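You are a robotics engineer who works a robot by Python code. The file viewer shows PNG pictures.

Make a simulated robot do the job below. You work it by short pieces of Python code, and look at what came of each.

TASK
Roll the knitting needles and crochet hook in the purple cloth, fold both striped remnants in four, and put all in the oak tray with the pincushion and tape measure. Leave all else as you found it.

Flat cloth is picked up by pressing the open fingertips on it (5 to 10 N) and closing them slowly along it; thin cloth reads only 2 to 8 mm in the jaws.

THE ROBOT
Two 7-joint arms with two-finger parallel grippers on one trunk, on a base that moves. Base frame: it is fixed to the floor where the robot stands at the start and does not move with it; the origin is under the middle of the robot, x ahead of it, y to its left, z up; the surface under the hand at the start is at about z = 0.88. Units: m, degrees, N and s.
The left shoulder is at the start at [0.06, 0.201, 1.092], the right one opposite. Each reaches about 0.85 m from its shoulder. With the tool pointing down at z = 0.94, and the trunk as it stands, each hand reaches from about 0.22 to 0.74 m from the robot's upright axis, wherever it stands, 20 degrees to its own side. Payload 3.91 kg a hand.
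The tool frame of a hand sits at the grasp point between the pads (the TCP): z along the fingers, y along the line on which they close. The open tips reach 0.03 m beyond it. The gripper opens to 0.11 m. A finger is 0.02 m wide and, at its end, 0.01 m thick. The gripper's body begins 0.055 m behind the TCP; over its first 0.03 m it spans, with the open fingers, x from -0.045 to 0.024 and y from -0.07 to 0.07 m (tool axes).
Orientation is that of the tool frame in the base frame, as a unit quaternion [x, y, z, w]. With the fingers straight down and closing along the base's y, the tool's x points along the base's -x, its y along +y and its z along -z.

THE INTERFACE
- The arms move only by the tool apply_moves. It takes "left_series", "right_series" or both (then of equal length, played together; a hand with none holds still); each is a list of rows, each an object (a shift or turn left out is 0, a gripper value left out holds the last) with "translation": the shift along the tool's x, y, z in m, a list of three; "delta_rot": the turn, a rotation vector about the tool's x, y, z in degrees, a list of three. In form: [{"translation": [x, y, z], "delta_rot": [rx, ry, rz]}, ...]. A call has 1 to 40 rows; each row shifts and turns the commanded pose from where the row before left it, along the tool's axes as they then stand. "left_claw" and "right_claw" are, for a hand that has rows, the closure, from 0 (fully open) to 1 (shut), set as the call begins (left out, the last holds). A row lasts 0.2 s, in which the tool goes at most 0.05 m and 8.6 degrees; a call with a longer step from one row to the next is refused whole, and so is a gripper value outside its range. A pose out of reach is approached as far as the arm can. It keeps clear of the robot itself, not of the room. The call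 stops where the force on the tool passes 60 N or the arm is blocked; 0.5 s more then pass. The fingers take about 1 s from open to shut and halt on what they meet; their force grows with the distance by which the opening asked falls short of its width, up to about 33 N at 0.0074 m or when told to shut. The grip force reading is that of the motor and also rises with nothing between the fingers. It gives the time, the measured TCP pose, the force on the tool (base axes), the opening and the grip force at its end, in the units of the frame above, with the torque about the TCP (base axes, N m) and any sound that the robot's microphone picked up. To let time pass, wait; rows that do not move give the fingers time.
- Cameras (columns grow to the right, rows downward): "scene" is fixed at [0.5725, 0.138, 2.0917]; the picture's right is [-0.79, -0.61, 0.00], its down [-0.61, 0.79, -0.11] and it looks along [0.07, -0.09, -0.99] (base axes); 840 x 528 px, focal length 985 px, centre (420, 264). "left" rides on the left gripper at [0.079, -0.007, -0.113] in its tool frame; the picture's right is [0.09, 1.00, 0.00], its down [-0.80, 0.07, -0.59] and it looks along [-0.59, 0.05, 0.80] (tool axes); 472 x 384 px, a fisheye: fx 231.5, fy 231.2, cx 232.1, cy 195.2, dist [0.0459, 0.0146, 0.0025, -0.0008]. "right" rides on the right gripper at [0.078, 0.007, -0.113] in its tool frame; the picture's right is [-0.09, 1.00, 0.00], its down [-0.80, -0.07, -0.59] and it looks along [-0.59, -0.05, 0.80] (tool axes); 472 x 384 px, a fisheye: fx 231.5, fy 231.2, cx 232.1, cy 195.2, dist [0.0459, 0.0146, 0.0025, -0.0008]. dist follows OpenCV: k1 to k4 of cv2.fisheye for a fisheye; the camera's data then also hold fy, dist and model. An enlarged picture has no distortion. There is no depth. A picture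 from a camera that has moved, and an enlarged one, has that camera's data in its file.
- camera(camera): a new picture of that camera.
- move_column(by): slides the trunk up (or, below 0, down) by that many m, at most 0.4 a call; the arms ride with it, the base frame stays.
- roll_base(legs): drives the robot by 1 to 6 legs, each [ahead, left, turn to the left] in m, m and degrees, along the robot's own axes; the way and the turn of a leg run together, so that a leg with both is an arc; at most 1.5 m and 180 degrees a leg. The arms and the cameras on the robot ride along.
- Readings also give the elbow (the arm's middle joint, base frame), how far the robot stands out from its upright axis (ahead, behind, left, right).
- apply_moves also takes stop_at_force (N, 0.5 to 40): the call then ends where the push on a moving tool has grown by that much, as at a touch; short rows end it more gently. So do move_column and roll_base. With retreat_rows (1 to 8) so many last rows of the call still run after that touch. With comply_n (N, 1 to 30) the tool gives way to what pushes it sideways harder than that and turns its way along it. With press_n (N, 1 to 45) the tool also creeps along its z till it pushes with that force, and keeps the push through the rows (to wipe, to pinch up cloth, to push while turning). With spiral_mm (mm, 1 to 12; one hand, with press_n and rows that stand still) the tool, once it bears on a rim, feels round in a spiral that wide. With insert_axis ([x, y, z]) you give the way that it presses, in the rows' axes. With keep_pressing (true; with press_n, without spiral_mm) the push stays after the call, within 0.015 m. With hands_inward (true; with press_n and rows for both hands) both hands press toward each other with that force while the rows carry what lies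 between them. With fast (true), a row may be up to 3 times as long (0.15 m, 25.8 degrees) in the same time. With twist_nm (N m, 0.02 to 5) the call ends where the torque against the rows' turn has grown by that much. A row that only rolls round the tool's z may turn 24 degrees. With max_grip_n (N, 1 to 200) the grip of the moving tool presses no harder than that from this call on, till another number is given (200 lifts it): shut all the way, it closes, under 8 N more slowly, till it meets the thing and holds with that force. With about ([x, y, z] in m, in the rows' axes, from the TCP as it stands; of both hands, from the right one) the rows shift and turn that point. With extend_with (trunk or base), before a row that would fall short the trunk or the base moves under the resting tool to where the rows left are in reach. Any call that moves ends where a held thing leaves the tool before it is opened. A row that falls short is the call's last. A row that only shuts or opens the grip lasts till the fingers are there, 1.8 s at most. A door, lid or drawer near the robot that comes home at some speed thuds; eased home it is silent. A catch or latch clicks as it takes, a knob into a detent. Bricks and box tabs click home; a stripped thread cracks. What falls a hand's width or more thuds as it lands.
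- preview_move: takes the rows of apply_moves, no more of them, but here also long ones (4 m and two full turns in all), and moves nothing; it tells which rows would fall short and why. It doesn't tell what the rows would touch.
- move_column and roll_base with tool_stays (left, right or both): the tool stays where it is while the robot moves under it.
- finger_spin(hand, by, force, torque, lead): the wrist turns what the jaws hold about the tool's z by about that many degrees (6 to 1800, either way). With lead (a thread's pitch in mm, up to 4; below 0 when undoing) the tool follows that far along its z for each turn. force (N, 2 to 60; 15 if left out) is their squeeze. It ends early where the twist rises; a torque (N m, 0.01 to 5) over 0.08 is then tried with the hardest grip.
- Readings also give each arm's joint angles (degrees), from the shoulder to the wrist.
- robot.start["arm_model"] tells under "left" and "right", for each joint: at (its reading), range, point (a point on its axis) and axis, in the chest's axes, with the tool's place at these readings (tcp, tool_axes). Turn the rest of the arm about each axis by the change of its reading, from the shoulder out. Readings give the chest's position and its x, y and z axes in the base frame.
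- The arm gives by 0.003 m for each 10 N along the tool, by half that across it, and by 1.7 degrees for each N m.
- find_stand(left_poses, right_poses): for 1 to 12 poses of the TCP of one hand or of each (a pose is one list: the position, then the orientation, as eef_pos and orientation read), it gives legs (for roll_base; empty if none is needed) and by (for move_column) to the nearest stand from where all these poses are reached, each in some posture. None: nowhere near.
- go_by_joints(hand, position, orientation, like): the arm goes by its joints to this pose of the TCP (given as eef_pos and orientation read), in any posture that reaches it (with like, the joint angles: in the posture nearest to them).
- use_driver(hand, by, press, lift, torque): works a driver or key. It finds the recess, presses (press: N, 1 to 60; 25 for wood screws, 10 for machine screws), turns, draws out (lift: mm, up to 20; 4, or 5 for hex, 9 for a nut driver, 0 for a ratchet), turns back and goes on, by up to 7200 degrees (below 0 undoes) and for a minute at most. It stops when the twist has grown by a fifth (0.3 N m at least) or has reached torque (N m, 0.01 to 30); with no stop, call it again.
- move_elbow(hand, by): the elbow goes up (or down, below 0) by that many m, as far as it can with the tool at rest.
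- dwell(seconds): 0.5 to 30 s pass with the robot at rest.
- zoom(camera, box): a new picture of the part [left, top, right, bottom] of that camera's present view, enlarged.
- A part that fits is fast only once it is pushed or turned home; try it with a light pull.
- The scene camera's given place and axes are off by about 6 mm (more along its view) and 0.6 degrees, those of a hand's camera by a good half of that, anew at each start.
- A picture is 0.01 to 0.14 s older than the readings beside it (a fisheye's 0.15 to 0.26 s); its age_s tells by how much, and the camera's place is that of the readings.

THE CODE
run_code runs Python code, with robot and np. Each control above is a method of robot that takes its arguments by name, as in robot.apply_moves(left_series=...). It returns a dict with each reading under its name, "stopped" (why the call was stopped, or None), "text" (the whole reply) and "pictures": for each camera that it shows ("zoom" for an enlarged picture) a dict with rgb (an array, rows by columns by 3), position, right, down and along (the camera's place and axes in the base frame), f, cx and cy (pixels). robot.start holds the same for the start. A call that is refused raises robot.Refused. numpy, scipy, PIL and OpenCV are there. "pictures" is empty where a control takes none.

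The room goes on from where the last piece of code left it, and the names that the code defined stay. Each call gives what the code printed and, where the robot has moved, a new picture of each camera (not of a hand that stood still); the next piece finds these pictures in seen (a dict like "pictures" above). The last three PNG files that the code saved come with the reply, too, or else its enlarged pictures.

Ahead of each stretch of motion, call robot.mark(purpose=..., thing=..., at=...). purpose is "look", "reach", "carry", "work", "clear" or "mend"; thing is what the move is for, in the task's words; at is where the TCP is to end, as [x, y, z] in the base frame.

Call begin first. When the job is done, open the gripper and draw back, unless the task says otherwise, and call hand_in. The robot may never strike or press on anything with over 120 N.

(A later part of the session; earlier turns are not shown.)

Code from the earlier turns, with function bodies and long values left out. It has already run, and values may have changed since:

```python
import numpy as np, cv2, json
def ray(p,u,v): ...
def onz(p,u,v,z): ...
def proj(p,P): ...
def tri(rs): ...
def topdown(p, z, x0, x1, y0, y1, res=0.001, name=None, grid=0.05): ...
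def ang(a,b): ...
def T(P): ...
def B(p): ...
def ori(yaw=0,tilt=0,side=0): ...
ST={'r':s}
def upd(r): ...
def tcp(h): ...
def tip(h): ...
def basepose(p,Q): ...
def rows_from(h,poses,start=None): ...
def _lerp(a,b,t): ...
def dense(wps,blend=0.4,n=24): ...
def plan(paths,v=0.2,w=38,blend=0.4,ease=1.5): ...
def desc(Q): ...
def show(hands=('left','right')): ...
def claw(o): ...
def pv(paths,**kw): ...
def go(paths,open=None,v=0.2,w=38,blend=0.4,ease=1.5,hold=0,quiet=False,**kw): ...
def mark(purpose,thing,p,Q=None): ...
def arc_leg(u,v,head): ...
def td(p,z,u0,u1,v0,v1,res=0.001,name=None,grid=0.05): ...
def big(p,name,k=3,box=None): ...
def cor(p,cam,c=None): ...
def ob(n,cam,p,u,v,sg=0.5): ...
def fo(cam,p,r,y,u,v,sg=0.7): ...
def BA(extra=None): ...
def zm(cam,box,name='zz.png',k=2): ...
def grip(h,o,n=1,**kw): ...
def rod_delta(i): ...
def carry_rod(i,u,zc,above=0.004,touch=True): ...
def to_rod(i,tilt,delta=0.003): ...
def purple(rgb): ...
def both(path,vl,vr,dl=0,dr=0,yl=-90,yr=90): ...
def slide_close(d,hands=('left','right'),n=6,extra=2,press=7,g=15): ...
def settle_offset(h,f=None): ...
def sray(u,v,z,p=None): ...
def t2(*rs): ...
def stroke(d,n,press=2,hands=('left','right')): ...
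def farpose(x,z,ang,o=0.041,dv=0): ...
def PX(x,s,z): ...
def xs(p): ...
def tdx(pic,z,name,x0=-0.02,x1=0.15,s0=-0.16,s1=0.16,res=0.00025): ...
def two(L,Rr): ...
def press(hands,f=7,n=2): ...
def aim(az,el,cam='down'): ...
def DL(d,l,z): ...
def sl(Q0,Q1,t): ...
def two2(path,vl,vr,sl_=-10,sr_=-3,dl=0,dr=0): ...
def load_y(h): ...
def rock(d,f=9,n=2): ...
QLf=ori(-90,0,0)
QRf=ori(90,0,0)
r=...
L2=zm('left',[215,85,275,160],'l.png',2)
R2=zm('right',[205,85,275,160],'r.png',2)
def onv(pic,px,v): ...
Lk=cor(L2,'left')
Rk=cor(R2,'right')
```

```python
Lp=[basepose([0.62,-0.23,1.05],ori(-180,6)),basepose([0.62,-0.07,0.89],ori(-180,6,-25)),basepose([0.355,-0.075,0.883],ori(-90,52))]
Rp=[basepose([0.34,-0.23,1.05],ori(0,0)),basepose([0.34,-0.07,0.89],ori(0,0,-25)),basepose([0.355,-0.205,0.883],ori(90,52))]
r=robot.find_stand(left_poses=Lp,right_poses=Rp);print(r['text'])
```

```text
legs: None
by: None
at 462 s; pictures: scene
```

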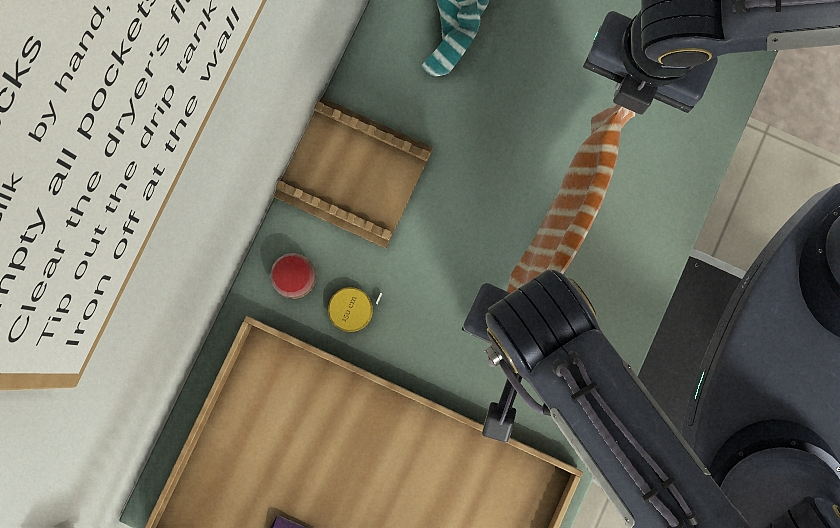

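```python
def fs(L=None,Rr=None,sh=(0,0,0)):
    a={}
    if L: a['left_poses']=[basepose(np.array(p)+sh,Q) for p,Q in L]
    if Rr: a['right_poses']=[basepose(np.array(p)+sh,Q) for p,Q in Rr]
    r=robot.find_stand(**a);return r['legs'],r['by']
sh=np.array([0.16,-0.04,0])
LL=[([0.62,-0.23,1.05],ori(-180,6)),([0.62,-0.07,0.89],ori(-180,6,-25)),([0.355,-0.075,0.883],ori(-90,52))]
RR=[([0.34,-0.23,1.05],ori(0,0)),([0.34,-0.07,0.89],ori(0,0,-25)),([0.355,-0.205,0.883],ori(90,52))]
for x in LL: print('L',fs(L=[x],sh=sh))
for x in RR: print('R',fs(Rr=[x],sh=sh))
print(fs(L=LL[2:],Rr=RR[2:],sh=sh))
```

```text
L ([[0.075, -0.225, 0.0], [0.0, 0.0, -30.0]], -0.1)
L ([[0.0, 0.0, -30.0]], -0.1)
L ([], 0.0)
R ([], 0.0)
R ([[0.0, 0.15, 0.0]], 0.0)
R ([], 0.0)
([], 0.0)
at 462 s; pictures: scene
```

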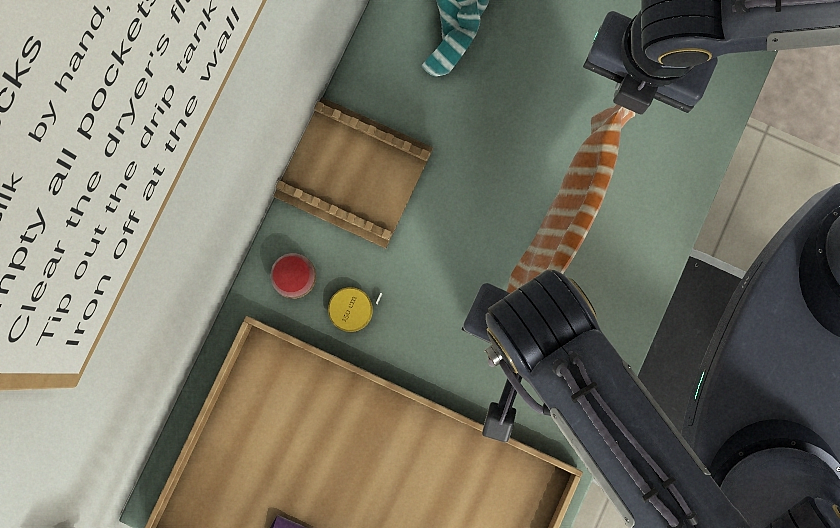

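```python
for du in (0.08,0.11,0.14):
  for dv in (-0.05,0.0):
    sh=np.array([du,dv,0])
    LL=[([0.62,-0.27,1.05],ori(-180,12)),([0.62,-0.10,0.89],ori(-180,10,-15)),([0.355,-0.11,0.883],ori(-90,50))]
    RR=[([0.34,-0.27,1.05],ori(0,0)),([0.34,-0.10,0.89],ori(0,0,-15)),([0.355,-0.24,0.883],ori(90,50))]
    print(du,dv,[fs(L=[a],Rr=[b],sh=sh) for a,b in zip(LL,RR)])
```

```text
0.08 -0.05 [([[0.075, -0.225, 0.0]], -0.1), ([], 0.0), ([[-0.075, 0.0, 0.0]], 0.0)]
0.08 0.0 [([[0.0, -0.15, 0.0]], 0.0), ([], 0.0), ([[-0.075, 0.0, 0.0]], 0.0)]
0.11 -0.05 [([[0.075, -0.225, 0.0]], -0.1), ([[0.0, 0.0, -15.0]], -0.1), ([[-0.075, 0.0, 0.0]], 0.0)]
0.11 0.0 [([[0.0, -0.15, 0.0]], 0.0), ([[0.0, -0.075, 0.0]], 0.0), ([[-0.075, 0.0, 0.0]], 0.0)]
0.14 -0.05 [([[0.075, -0.225, 0.0]], -0.1), ([[0.0, 0.0, -15.0]], -0.1), ([[-0.075, 0.0, 0.0]], 0.0)]
0.14 0.0 [([[0.0, -0.075, 0.0]], 0.0), ([[0.0, 0.0, -15.0]], -0.1), ([], 0.0)]
at 462 s; pictures: scene
```

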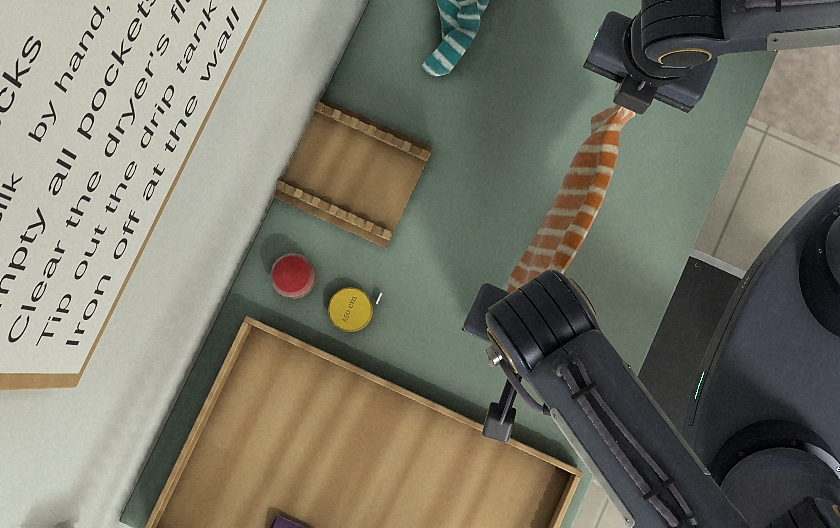

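```python
def pair(c,ang,z,half=0.1403,tl=0,tr=0,sd=0):
    "fold line turned by ang (deg, ccw) from along v; c centre"
    d=np.array([-np.sin(np.radians(ang)),np.cos(np.radians(ang)),0]);c=np.array([c[0],c[1],z])
    return (c+d*half,ori(-90+ang,tl,sd)),(c-d*half,ori(90+ang,tr,sd))
def laypath(sh):
    W=[pair((0.455,-0.225),-30,1.07,tl=3),pair((0.475,-0.225),-60,1.06,tl=8),pair((0.48,-0.225),-90,1.05,tl=12),
       pair((0.48,-0.215),-90,1.02,tl=12),pair((0.48,-0.17),-90,0.975,tl=10,sd=-5),pair((0.48,-0.08),-90,0.905,tl=8,sd=-18),pair((0.48,-0.065),-90,0.892,tl=8,sd=-20)]
    return {'left':[(a[0]+sh,a[1]) for a,b in W],'right':[(b[0]+sh,b[1]) for a,b in W]}
for sh in ([0.09,0.0,0],[0.12,0.02,0],[0.15,0.02,0]):
    pv(laypath(np.array(sh)),v=0.15)
```

```text
rows 22 every row is in reach
rows 23 every row is in reach
rows 24 every row is in reach
at 462 s; pictures: scene
```

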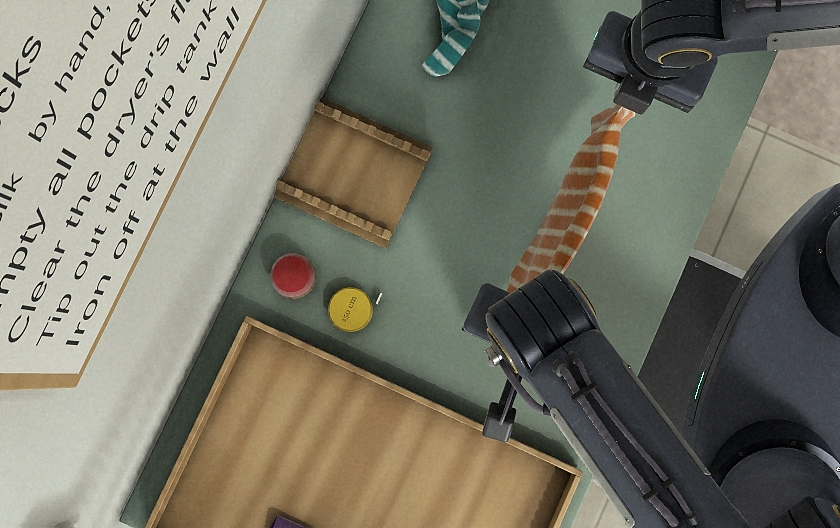

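```python
mark('carry','striped remnant (orange), lay it over the front edge',[0.34,-0.225,1.05],ori(0))
r=upd(robot.roll_base(legs=[arc_leg(-0.04,-0.20,12.6)],tool_stays='both'));show()
print(T(np.array(r['robot x, y, heading'][:2]+[0])),r['robot x, y, heading'])
print(np.linalg.norm(tip('left')[0]-tip('right')[0]))
W=[pair((0.505,-0.215),-30,1.07,tl=3),pair((0.49,-0.222),-60,1.066,tl=8),pair((0.479,-0.225),-90,1.062,tl=10)]
P={'left':[a for a,b in W],'right':[b for a,b in W]}
r=go(P,v=0.15,hold=3)
Ld=zm('left',[130,60,340,240],'l.png',2)
Rd=zm('right',[130,60,340,240],'r.png',2)
Sd=zm('scene',[430,100,800,400],'s.png',2)
```

```text
left tip [ 0.5208 -0.0678  1.0741] z[-0.003  0.    -1.   ] x[0.006 1.    0.   ] open 0.0020 grip 32.9 F [-0.2 -0.1 -0.5] elb [0.23 0.04 1.36] j [-15.3, 40.7, 0.4, 63.6, -19.8, 82.0, -70.6]
right tip [ 0.5195 -0.3493  1.0745] z[ 0.  0. -1.] x[ 0.002 -1.     0.   ] open 0.0022 grip 24.9 F [-0.3 -0.3  0. ] elb [ 0.22 -0.44  1.36] j [-14.0, 39.3, -0.5, 64.6, -19.4, 81.4, -72.9]
t 465.6 stopped: None
[-0.0437 -0.2003  0.    ] [0.0014, -0.205, 12.6]
0.28150976449510623
left tip [ 0.6185 -0.225   1.0629] z[ 0.172 -0.001 -0.985] x[0.985 0.004 0.172] open 0.0020 grip 33.3 F [-0.3  0.1 -0.3] elb [ 0.3  -0.08  1.25] j [-24.3, 69.3, 12.5, 22.5, -34.0, 89.4, -152.0]
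right tip [ 0.3383 -0.2258  1.0626] z[ 0.002 -0.002 -1.   ] x[-1.    -0.001 -0.002] open 0.0022 grip 24.6 F [-0.  -0.6  0.1] elb [ 0.11 -0.41  1.42] j [-45.2, 24.7, -11.6, 99.9, -12.9, 67.7, 40.1]
t 470.0 stopped: None
at 470 s; pictures: scene, right, left, l.png, r.png, s.png
```

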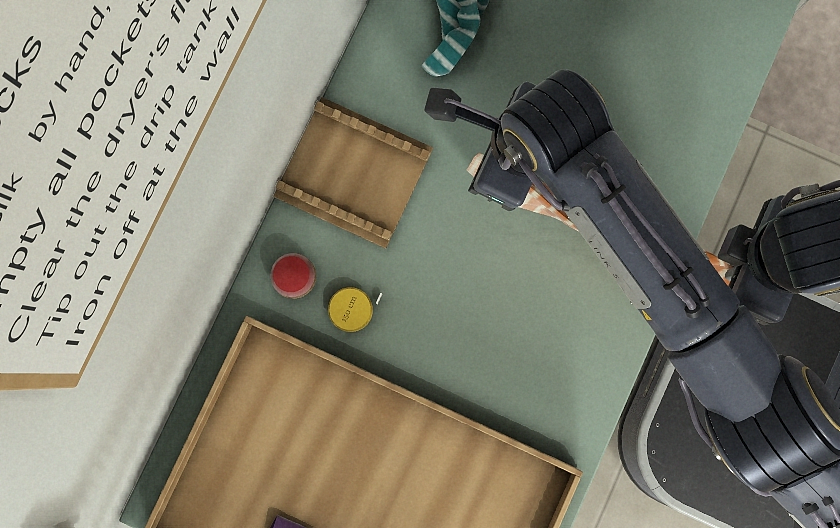

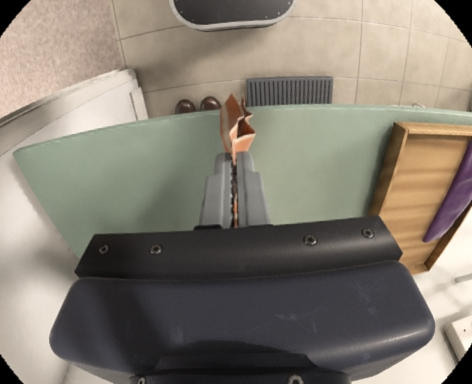

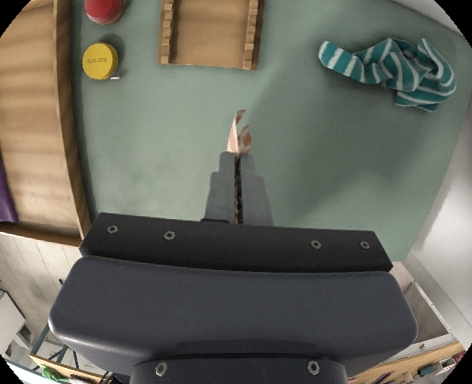

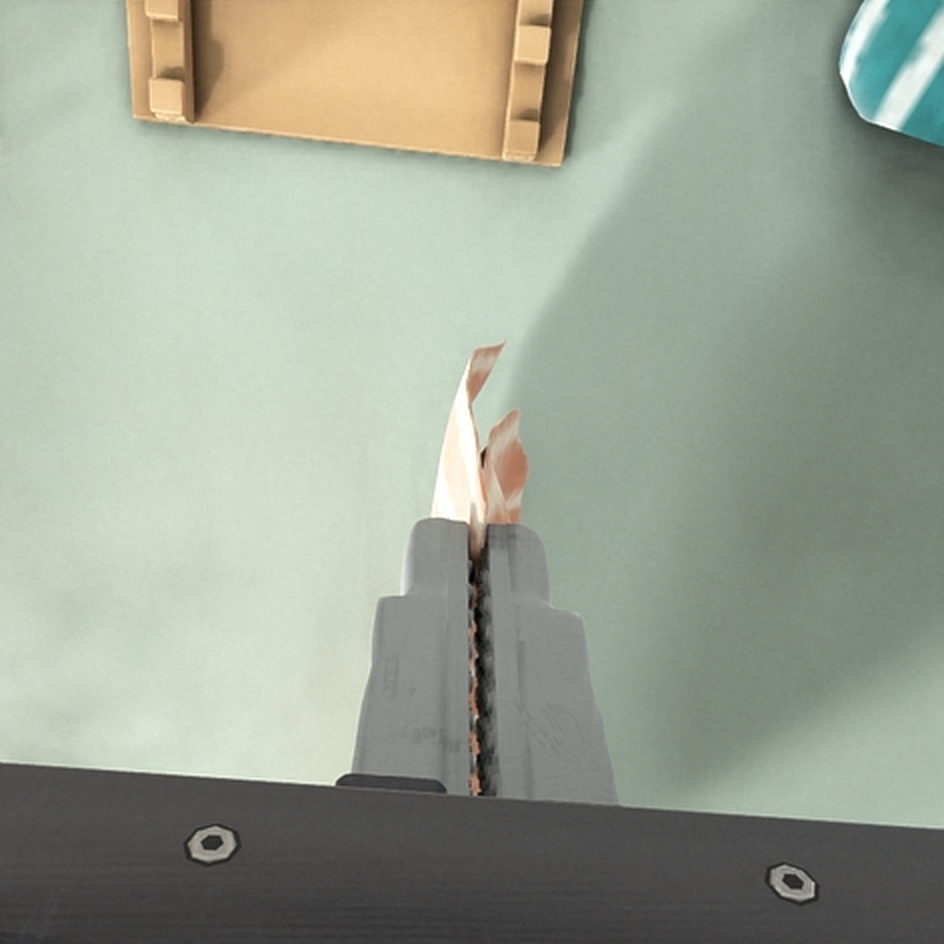

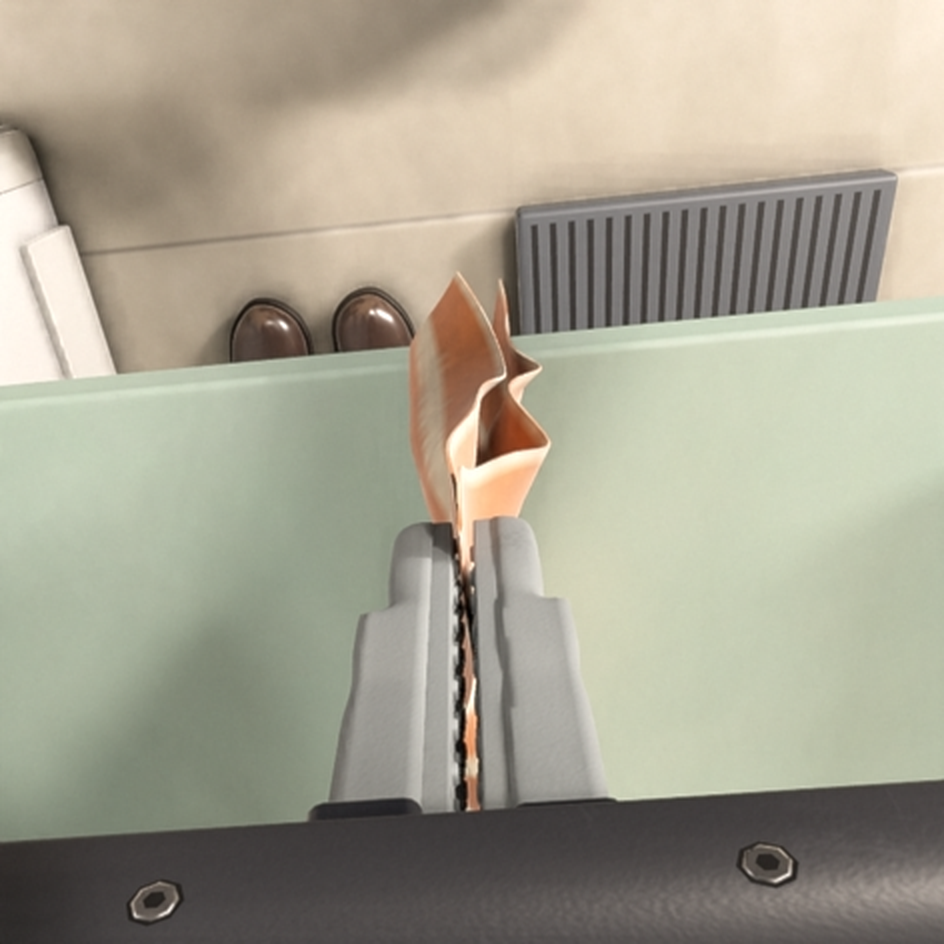

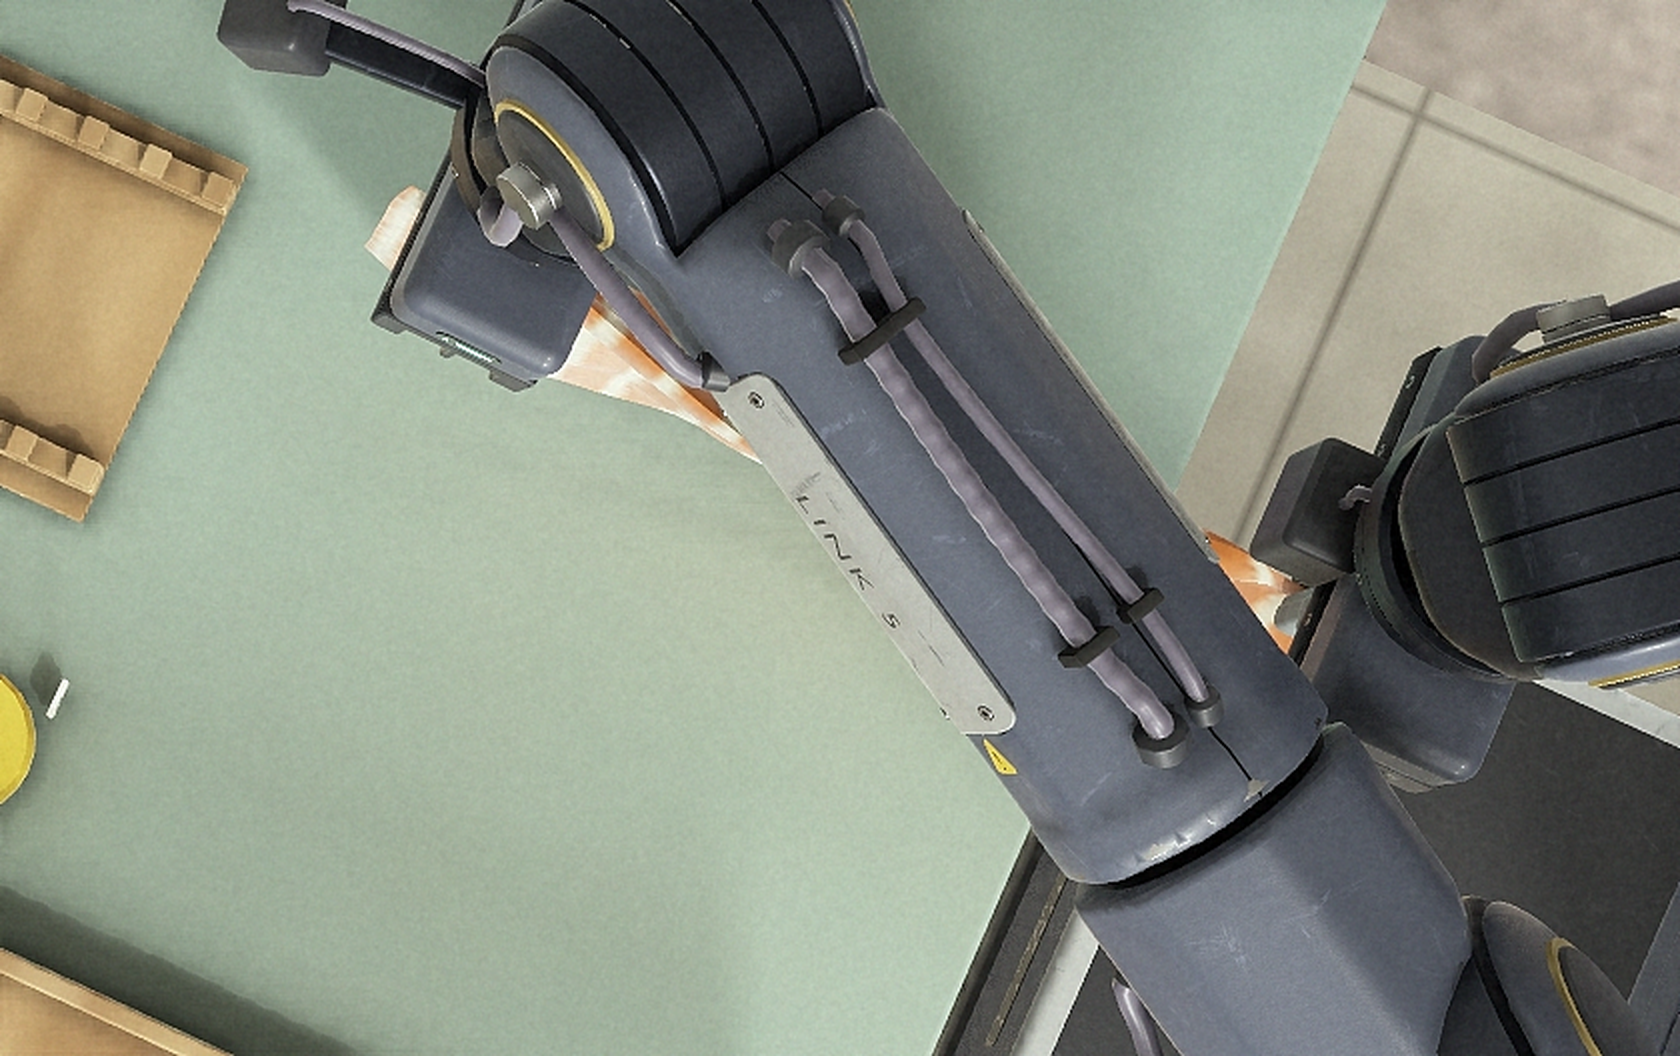

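```python
Rk=cor(Rd,'right')
for px in ((100,396),(300,372),(600,342),(900,313),(300,358),(600,328)): print(px,T(onz(Rk,px[0]/2,px[1]/2,0.879)))
for z in (0.90,0.92,0.94): print(T(onz(Rk,458/2,272/2,z)),T(onz(Rk,500/2,278/2,z)))
print(ST['r']['chest position'])
```

```text
(100, 396) [ 0.3557 -0.36    0.879 ]
(300, 372) [ 0.3537 -0.2849  0.879 ]
(600, 342) [ 0.3528 -0.1764  0.879 ]
(900, 313) [ 0.3523 -0.0719  0.879 ]
(300, 358) [ 0.3488 -0.2839  0.879 ]
(600, 328) [ 0.348  -0.1765  0.879 ]
[ 0.3209 -0.2245  0.9   ] [ 0.3238 -0.2113  0.9   ]
[ 0.3167 -0.2243  0.92  ] [ 0.3194 -0.2119  0.92  ]
[ 0.3124 -0.224   0.94  ] [ 0.315  -0.2125  0.94  ]
[0.0015, -0.2025, 1.0935]
at 470 s; pictures: none, as the robot has not moved
```

```python
W=[pair((0.479,-0.222),-90,1.025,tl=10),pair((0.479,-0.175),-90,0.982,tl=9,sd=-8),pair((0.479,-0.10),-90,0.92,tl=7,sd=-20),pair((0.479,-0.06),-90,0.894,tl=6,sd=-25)]
P={'left':[a for a,b in W],'right':[b for a,b in W]}
pv(P,v=0.09)
mark('carry','striped remnant (orange), lay it over the front edge',W[-1][1][0],W[-1][1][1])
r=go(P,v=0.09,hold=2)
Ld=zm('left',[170,60,440,260],'l.png',2)
Rd=zm('right',[30,60,300,260],'r.png',2)
Sd=zm('scene',[430,100,800,400],'s.png',2)
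```

```text
rows 16 every row is in reach
left tip [ 0.6202 -0.0598  0.893 ] z[ 0.106 -0.418 -0.902] x[0.994 0.046 0.095] open 0.0020 grip 33.0 F [-0.2  0.   0. ] elb [0.31 0.12 1.21] j [14.6, 64.2, 27.7, 54.3, -23.0, 59.8, -171.8]
right tip [ 0.3392 -0.0595  0.8935] z[ 0.    -0.417 -0.909] x[-1.     0.002 -0.001] open 0.0022 grip 24.9 F [ 0.1 -0.5  0.1] elb [ 0.18 -0.17  1.28] j [-58.7, 73.3, -11.7, 66.8, -15.4, 77.2, 59.9]
t 475.0 stopped: None
at 475 s; pictures: scene, right, left, l.png, r.png, s.png
```

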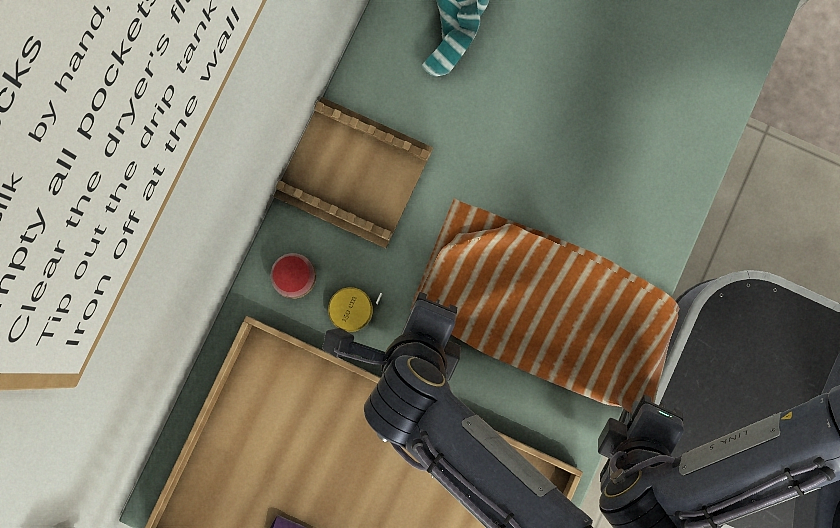

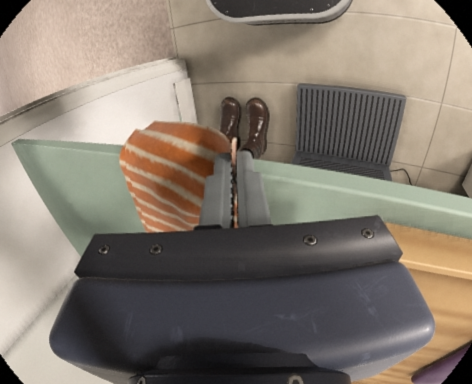

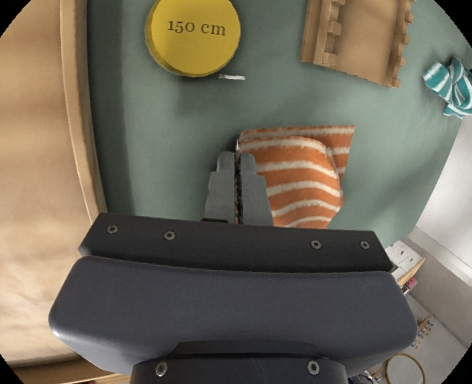

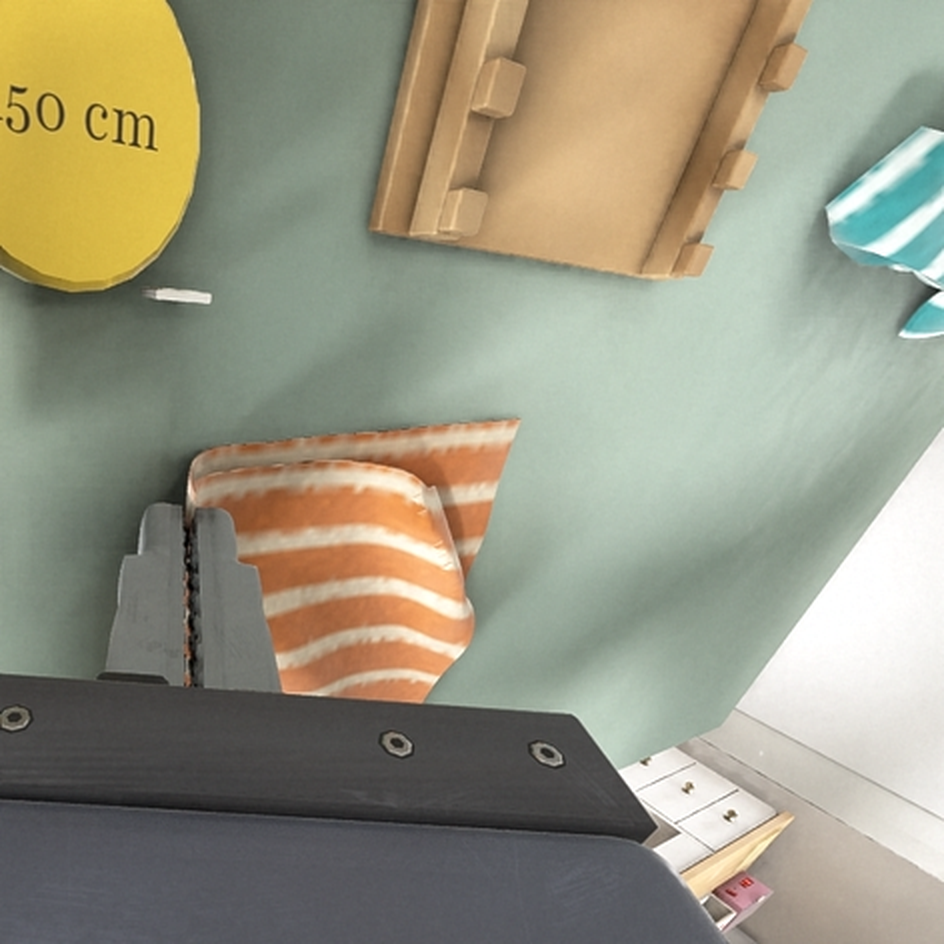

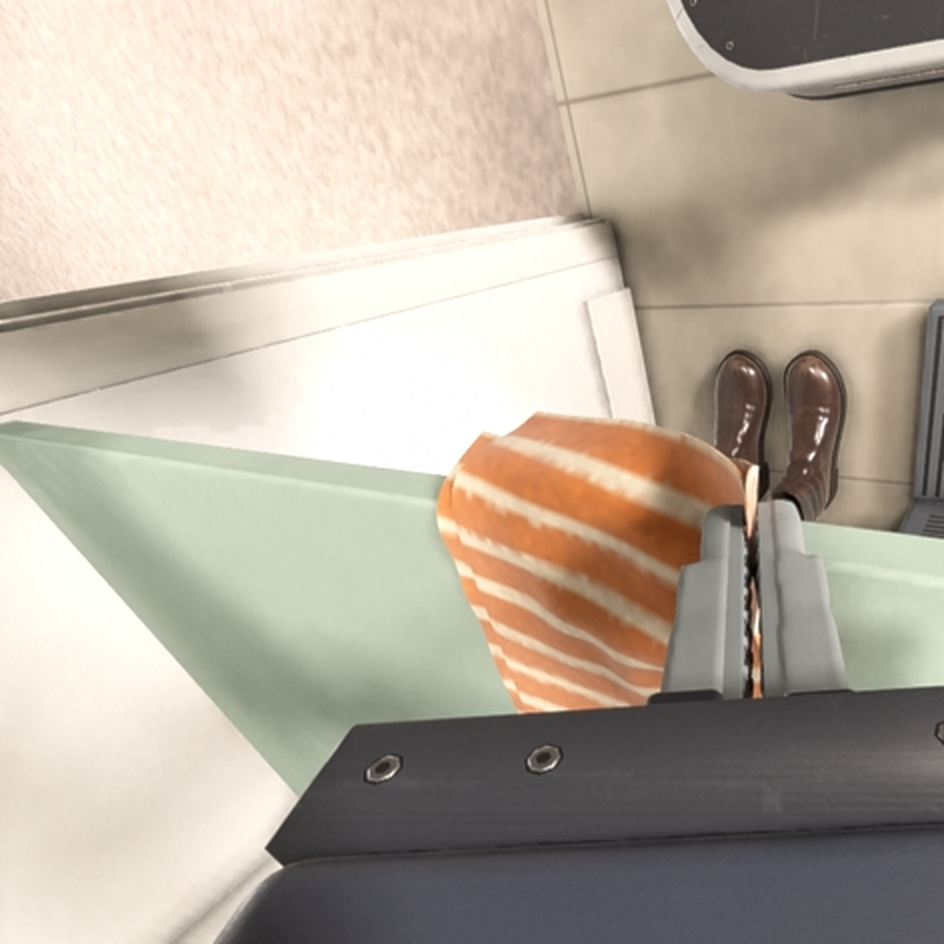

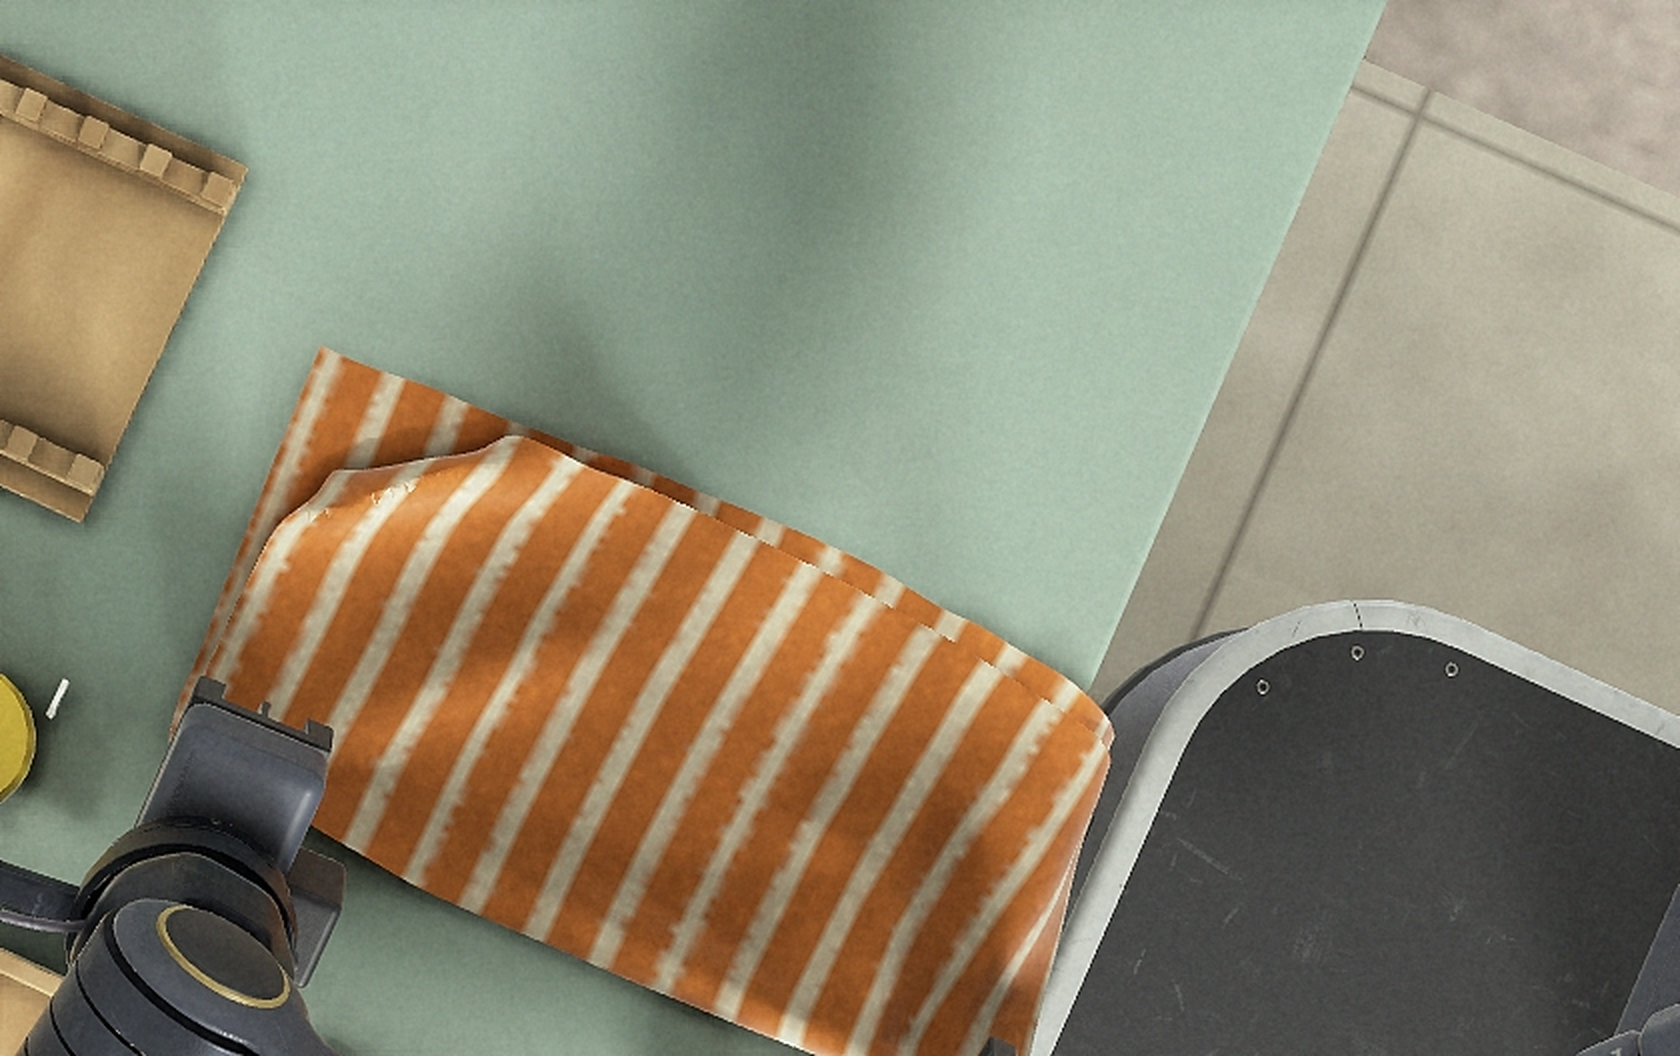

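```python
S2=zm('scene',[425,195,535,265],'s.png',2)
L2=zm('left',[290,115,365,215],'l.png',2)
R2=zm('right',[105,100,215,200],'r.png',2)
```

```text
at 475 s; pictures: s.png, l.png, r.png
```

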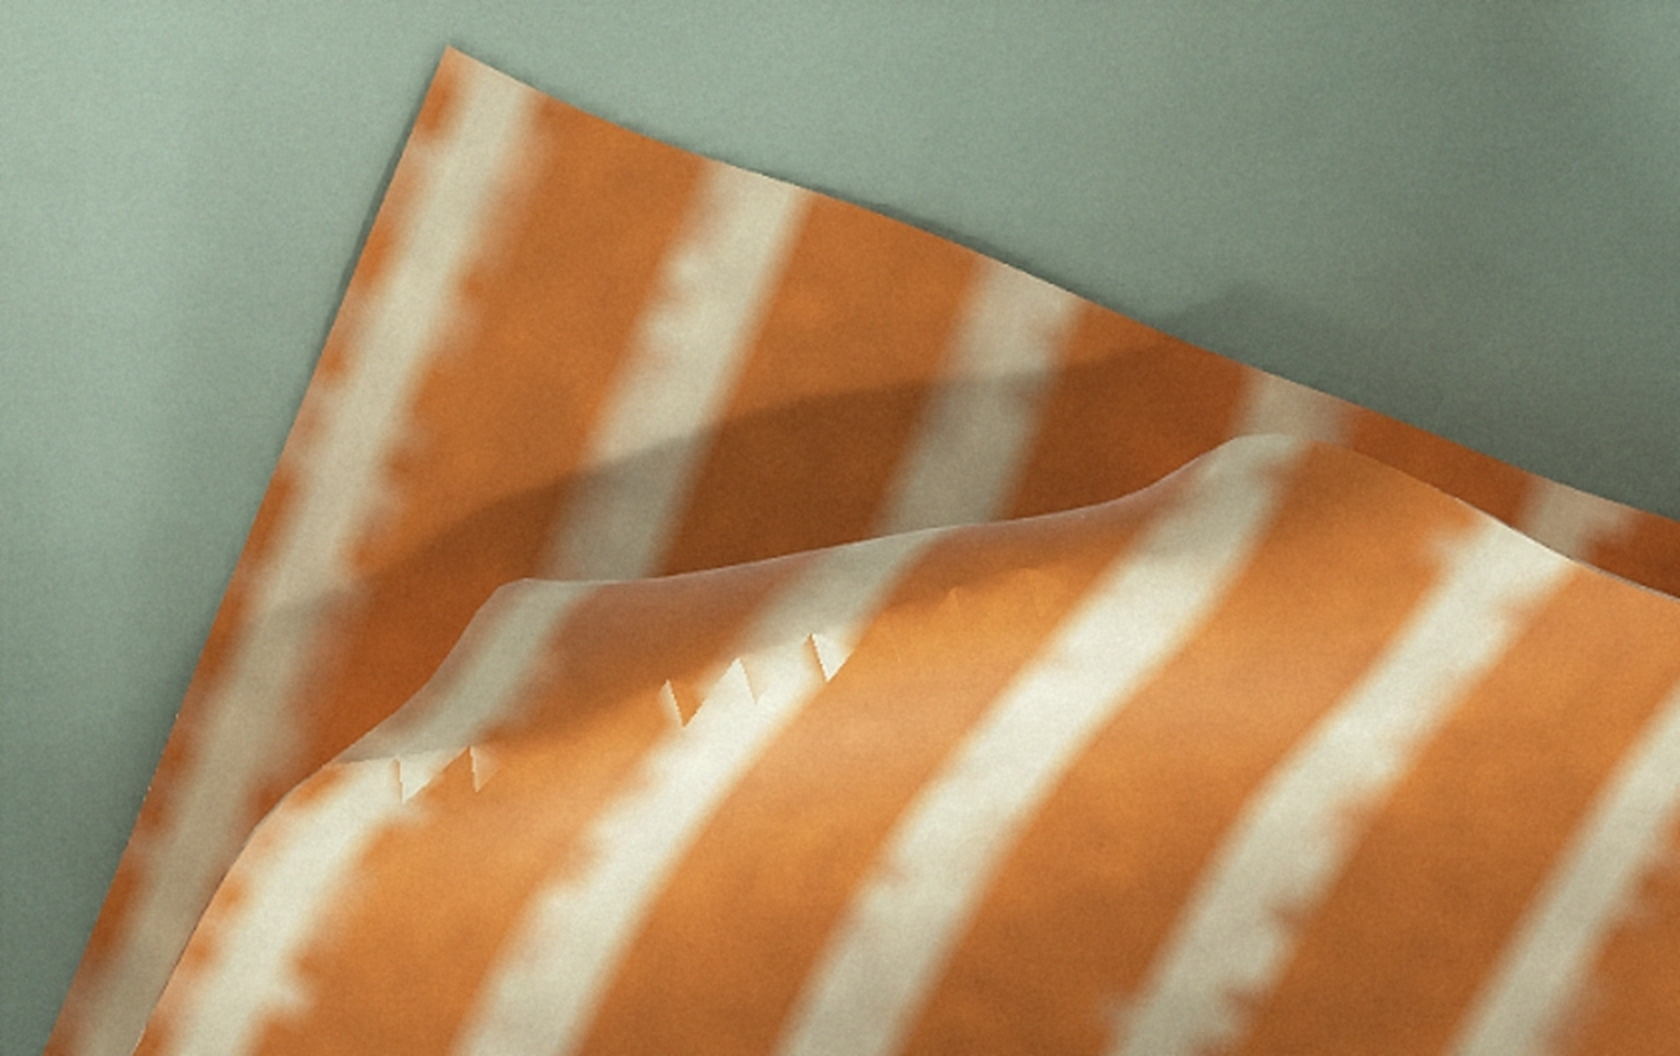

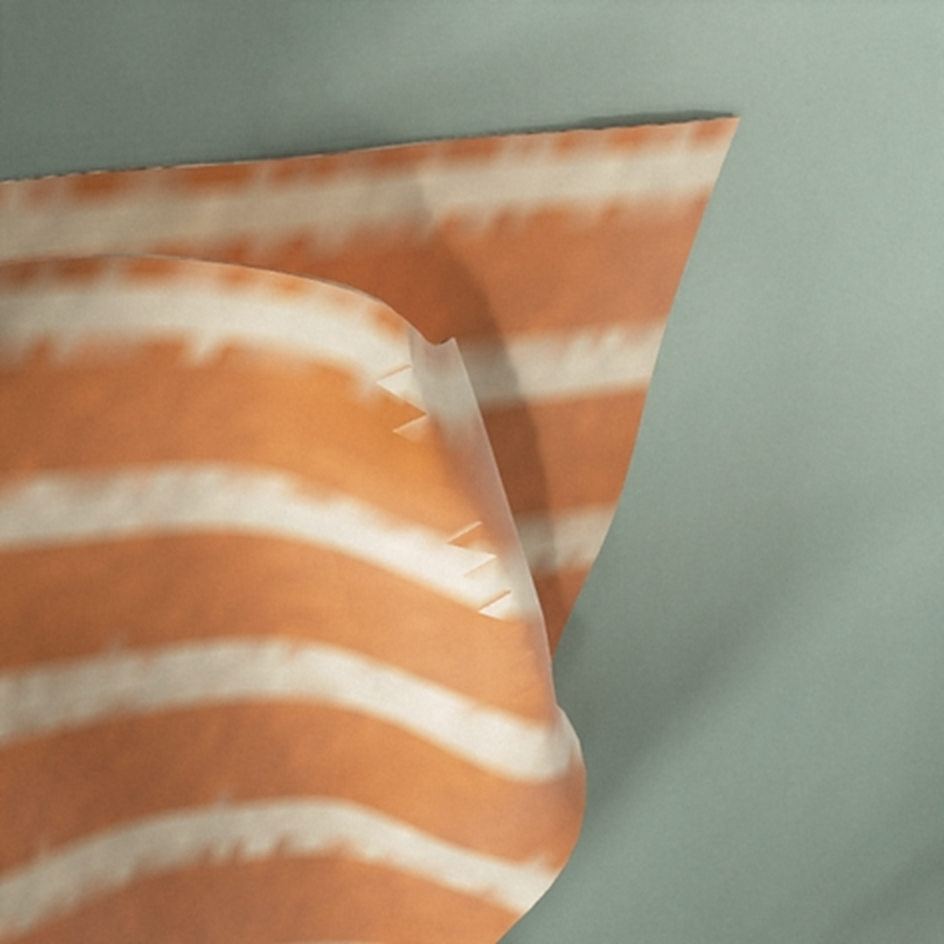

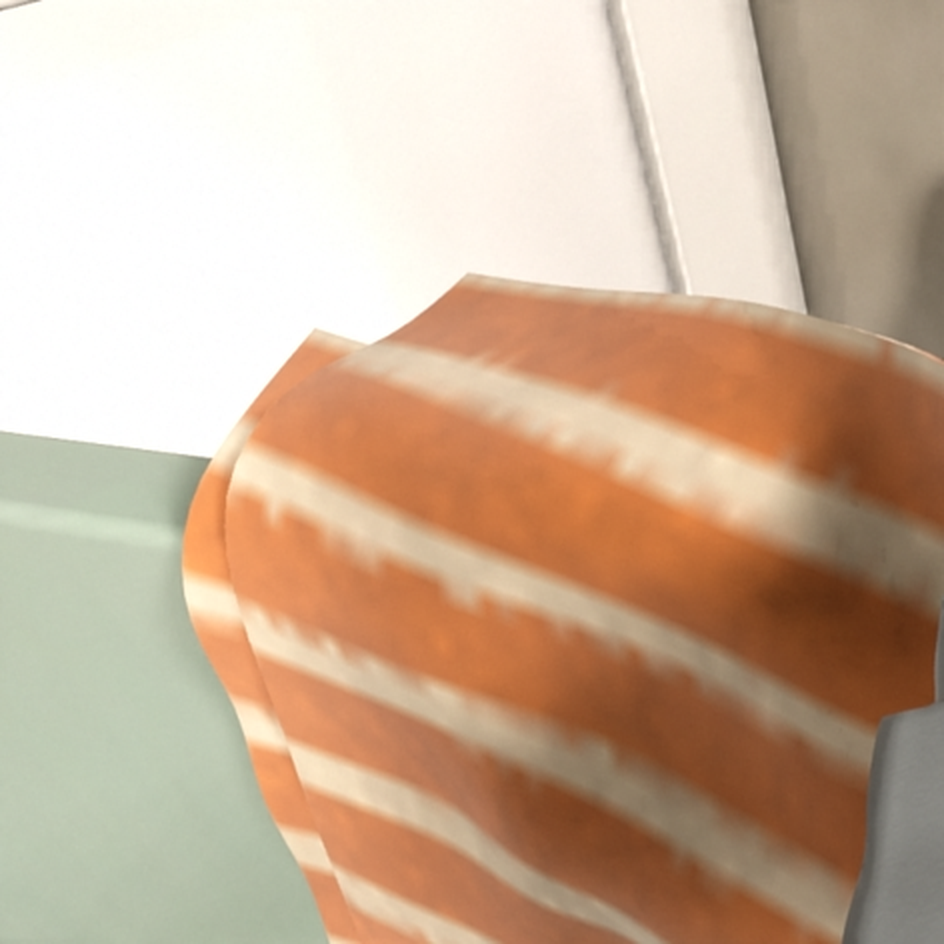

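```python
Sk=cor(S2,'scene');Lk=cor(L2,'left');Rk=cor(R2,'right');Sdk=cor(Sd,'scene')
for n,a,b in (('C2',(449,45),(739,118)),('creaseA',(522,578),(453,338)),('cross1',(402,800),(378,385)),('cross2',(684,725),(448,543)),('cross3',(828,680),(480,613)),('B',(1255,433),(578,740))):
    print(n,t2(ray(Sk,a[0]/2,a[1]/2),ray(Lk,b[0]/2,b[1]/2)))
print('top stripe2',t2(ray(Sdk,1100/2,742/2),ray(Rk,245/2,452/2)),'stripe3',t2(ray(Sdk,1050/2,705/2),ray(Rk,240/2,610/2)),'bot3',t2(ray(Sdk,1072/2,685/2),ray(Rk,187/2,585/2)))
for px in ((467,273),(315,330)):
    print([np.round(T(onz(Rk,px[0]/2,px[1]/2,z)),3) for z in (0.84,0.85,0.86,0.87)])
```

```text
C2 (array([ 0.6501, -0.2027,  0.8834]), [0.0009, 0.0009])
creaseA (array([ 0.6268, -0.1653,  0.8856]), [0.0015, 0.0015])
cross1 (array([ 0.6273, -0.1431,  0.8966]), [0.0011, 0.0011])
cross2 (array([ 0.6094, -0.158 ,  0.8992]), [0.0013, 0.0013])
cross3 (array([ 0.6004, -0.1661,  0.8999]), [0.0013, 0.0013])
B (array([ 0.577 , -0.1993,  0.8959]), [0.0007, 0.0007])
top stripe2 (array([ 0.343, -0.192,  0.873]), [0.0017, 0.0017]) stripe3 (array([ 0.3646, -0.196 ,  0.88  ]), [0.0026, 0.0026]) bot3 (array([ 0.3611, -0.205 ,  0.8804]), [0.0018, 0.0018])
[array([ 0.328, -0.177,  0.84 ]), array([ 0.324, -0.167,  0.85 ]), array([ 0.32 , -0.157,  0.86 ]), array([ 0.316, -0.147,  0.87 ])]
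[array([ 0.338, -0.211,  0.84 ]), array([ 0.334, -0.199,  0.85 ]), array([ 0.329, -0.187,  0.86 ]), array([ 0.325, -0.175,  0.87 ])]
at 475 s; pictures: none, as the robot has not moved
```

```python
print('top1',t2(ray(Sdk,1108/2,757/2),ray(Rk,345/2,360/2)),'top2',t2(ray(Sdk,1052/2,707/2),ray(Rk,245/2,455/2)),'top3',t2(ray(Sdk,985/2,665/2),ray(Rk,242/2,615/2)))
print('bot1',t2(ray(Sdk,1110/2,725/2),ray(Rk,240/2,422/2)),'bot2',t2(ray(Sdk,1072/2,685/2),ray(Rk,187/2,585/2)))
```

```text
top1 (array([ 0.336 , -0.1903,  0.8544]), [0.0, 0.0]) top2 (array([ 0.3549, -0.202 ,  0.8614]), [0.0087, 0.0087]) top3 (array([ 0.381 , -0.207 ,  0.8669]), [0.0116, 0.0116])
bot1 (array([ 0.3415, -0.1996,  0.8668]), [0.001, 0.001]) bot2 (array([ 0.3611, -0.205 ,  0.8804]), [0.0018, 0.0018])
at 475 s; pictures: none, as the robot has not moved
```

```python
r=go({'left':[([0.640,-0.050,0.892],ori(-174,8,-22))],'right':[([0.359,-0.056,0.892],ori(2,0,-22))]},v=0.05,hold=2)
R2=zm('right',[90,90,250,220],'r.png',2)
Sd=zm('scene',[400,130,770,430],'s.png',2)
```

```text
left tip [ 0.6405 -0.0505  0.8929] z[ 0.137 -0.371 -0.918] x[0.985 0.144 0.089] open 0.0020 grip 33.0 F [-0.3 -0.1 -0.1] elb [0.32 0.11 1.2 ] j [12.3, 65.9, 25.2, 49.1, -23.7, 60.8, -166.5]
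right tip [ 0.3594 -0.0562  0.8924] z[ 0.002 -0.38  -0.925] x[-0.999 -0.036  0.012] open 0.0022 grip 25.2 F [-0.1 -0.5  0.2] elb [ 0.2  -0.18  1.28] j [-56.1, 73.7, -11.1, 64.4, -15.8, 76.4, 55.9]
t 476.3 stopped: None
at 476 s; pictures: scene, right, left, r.png, s.png
```

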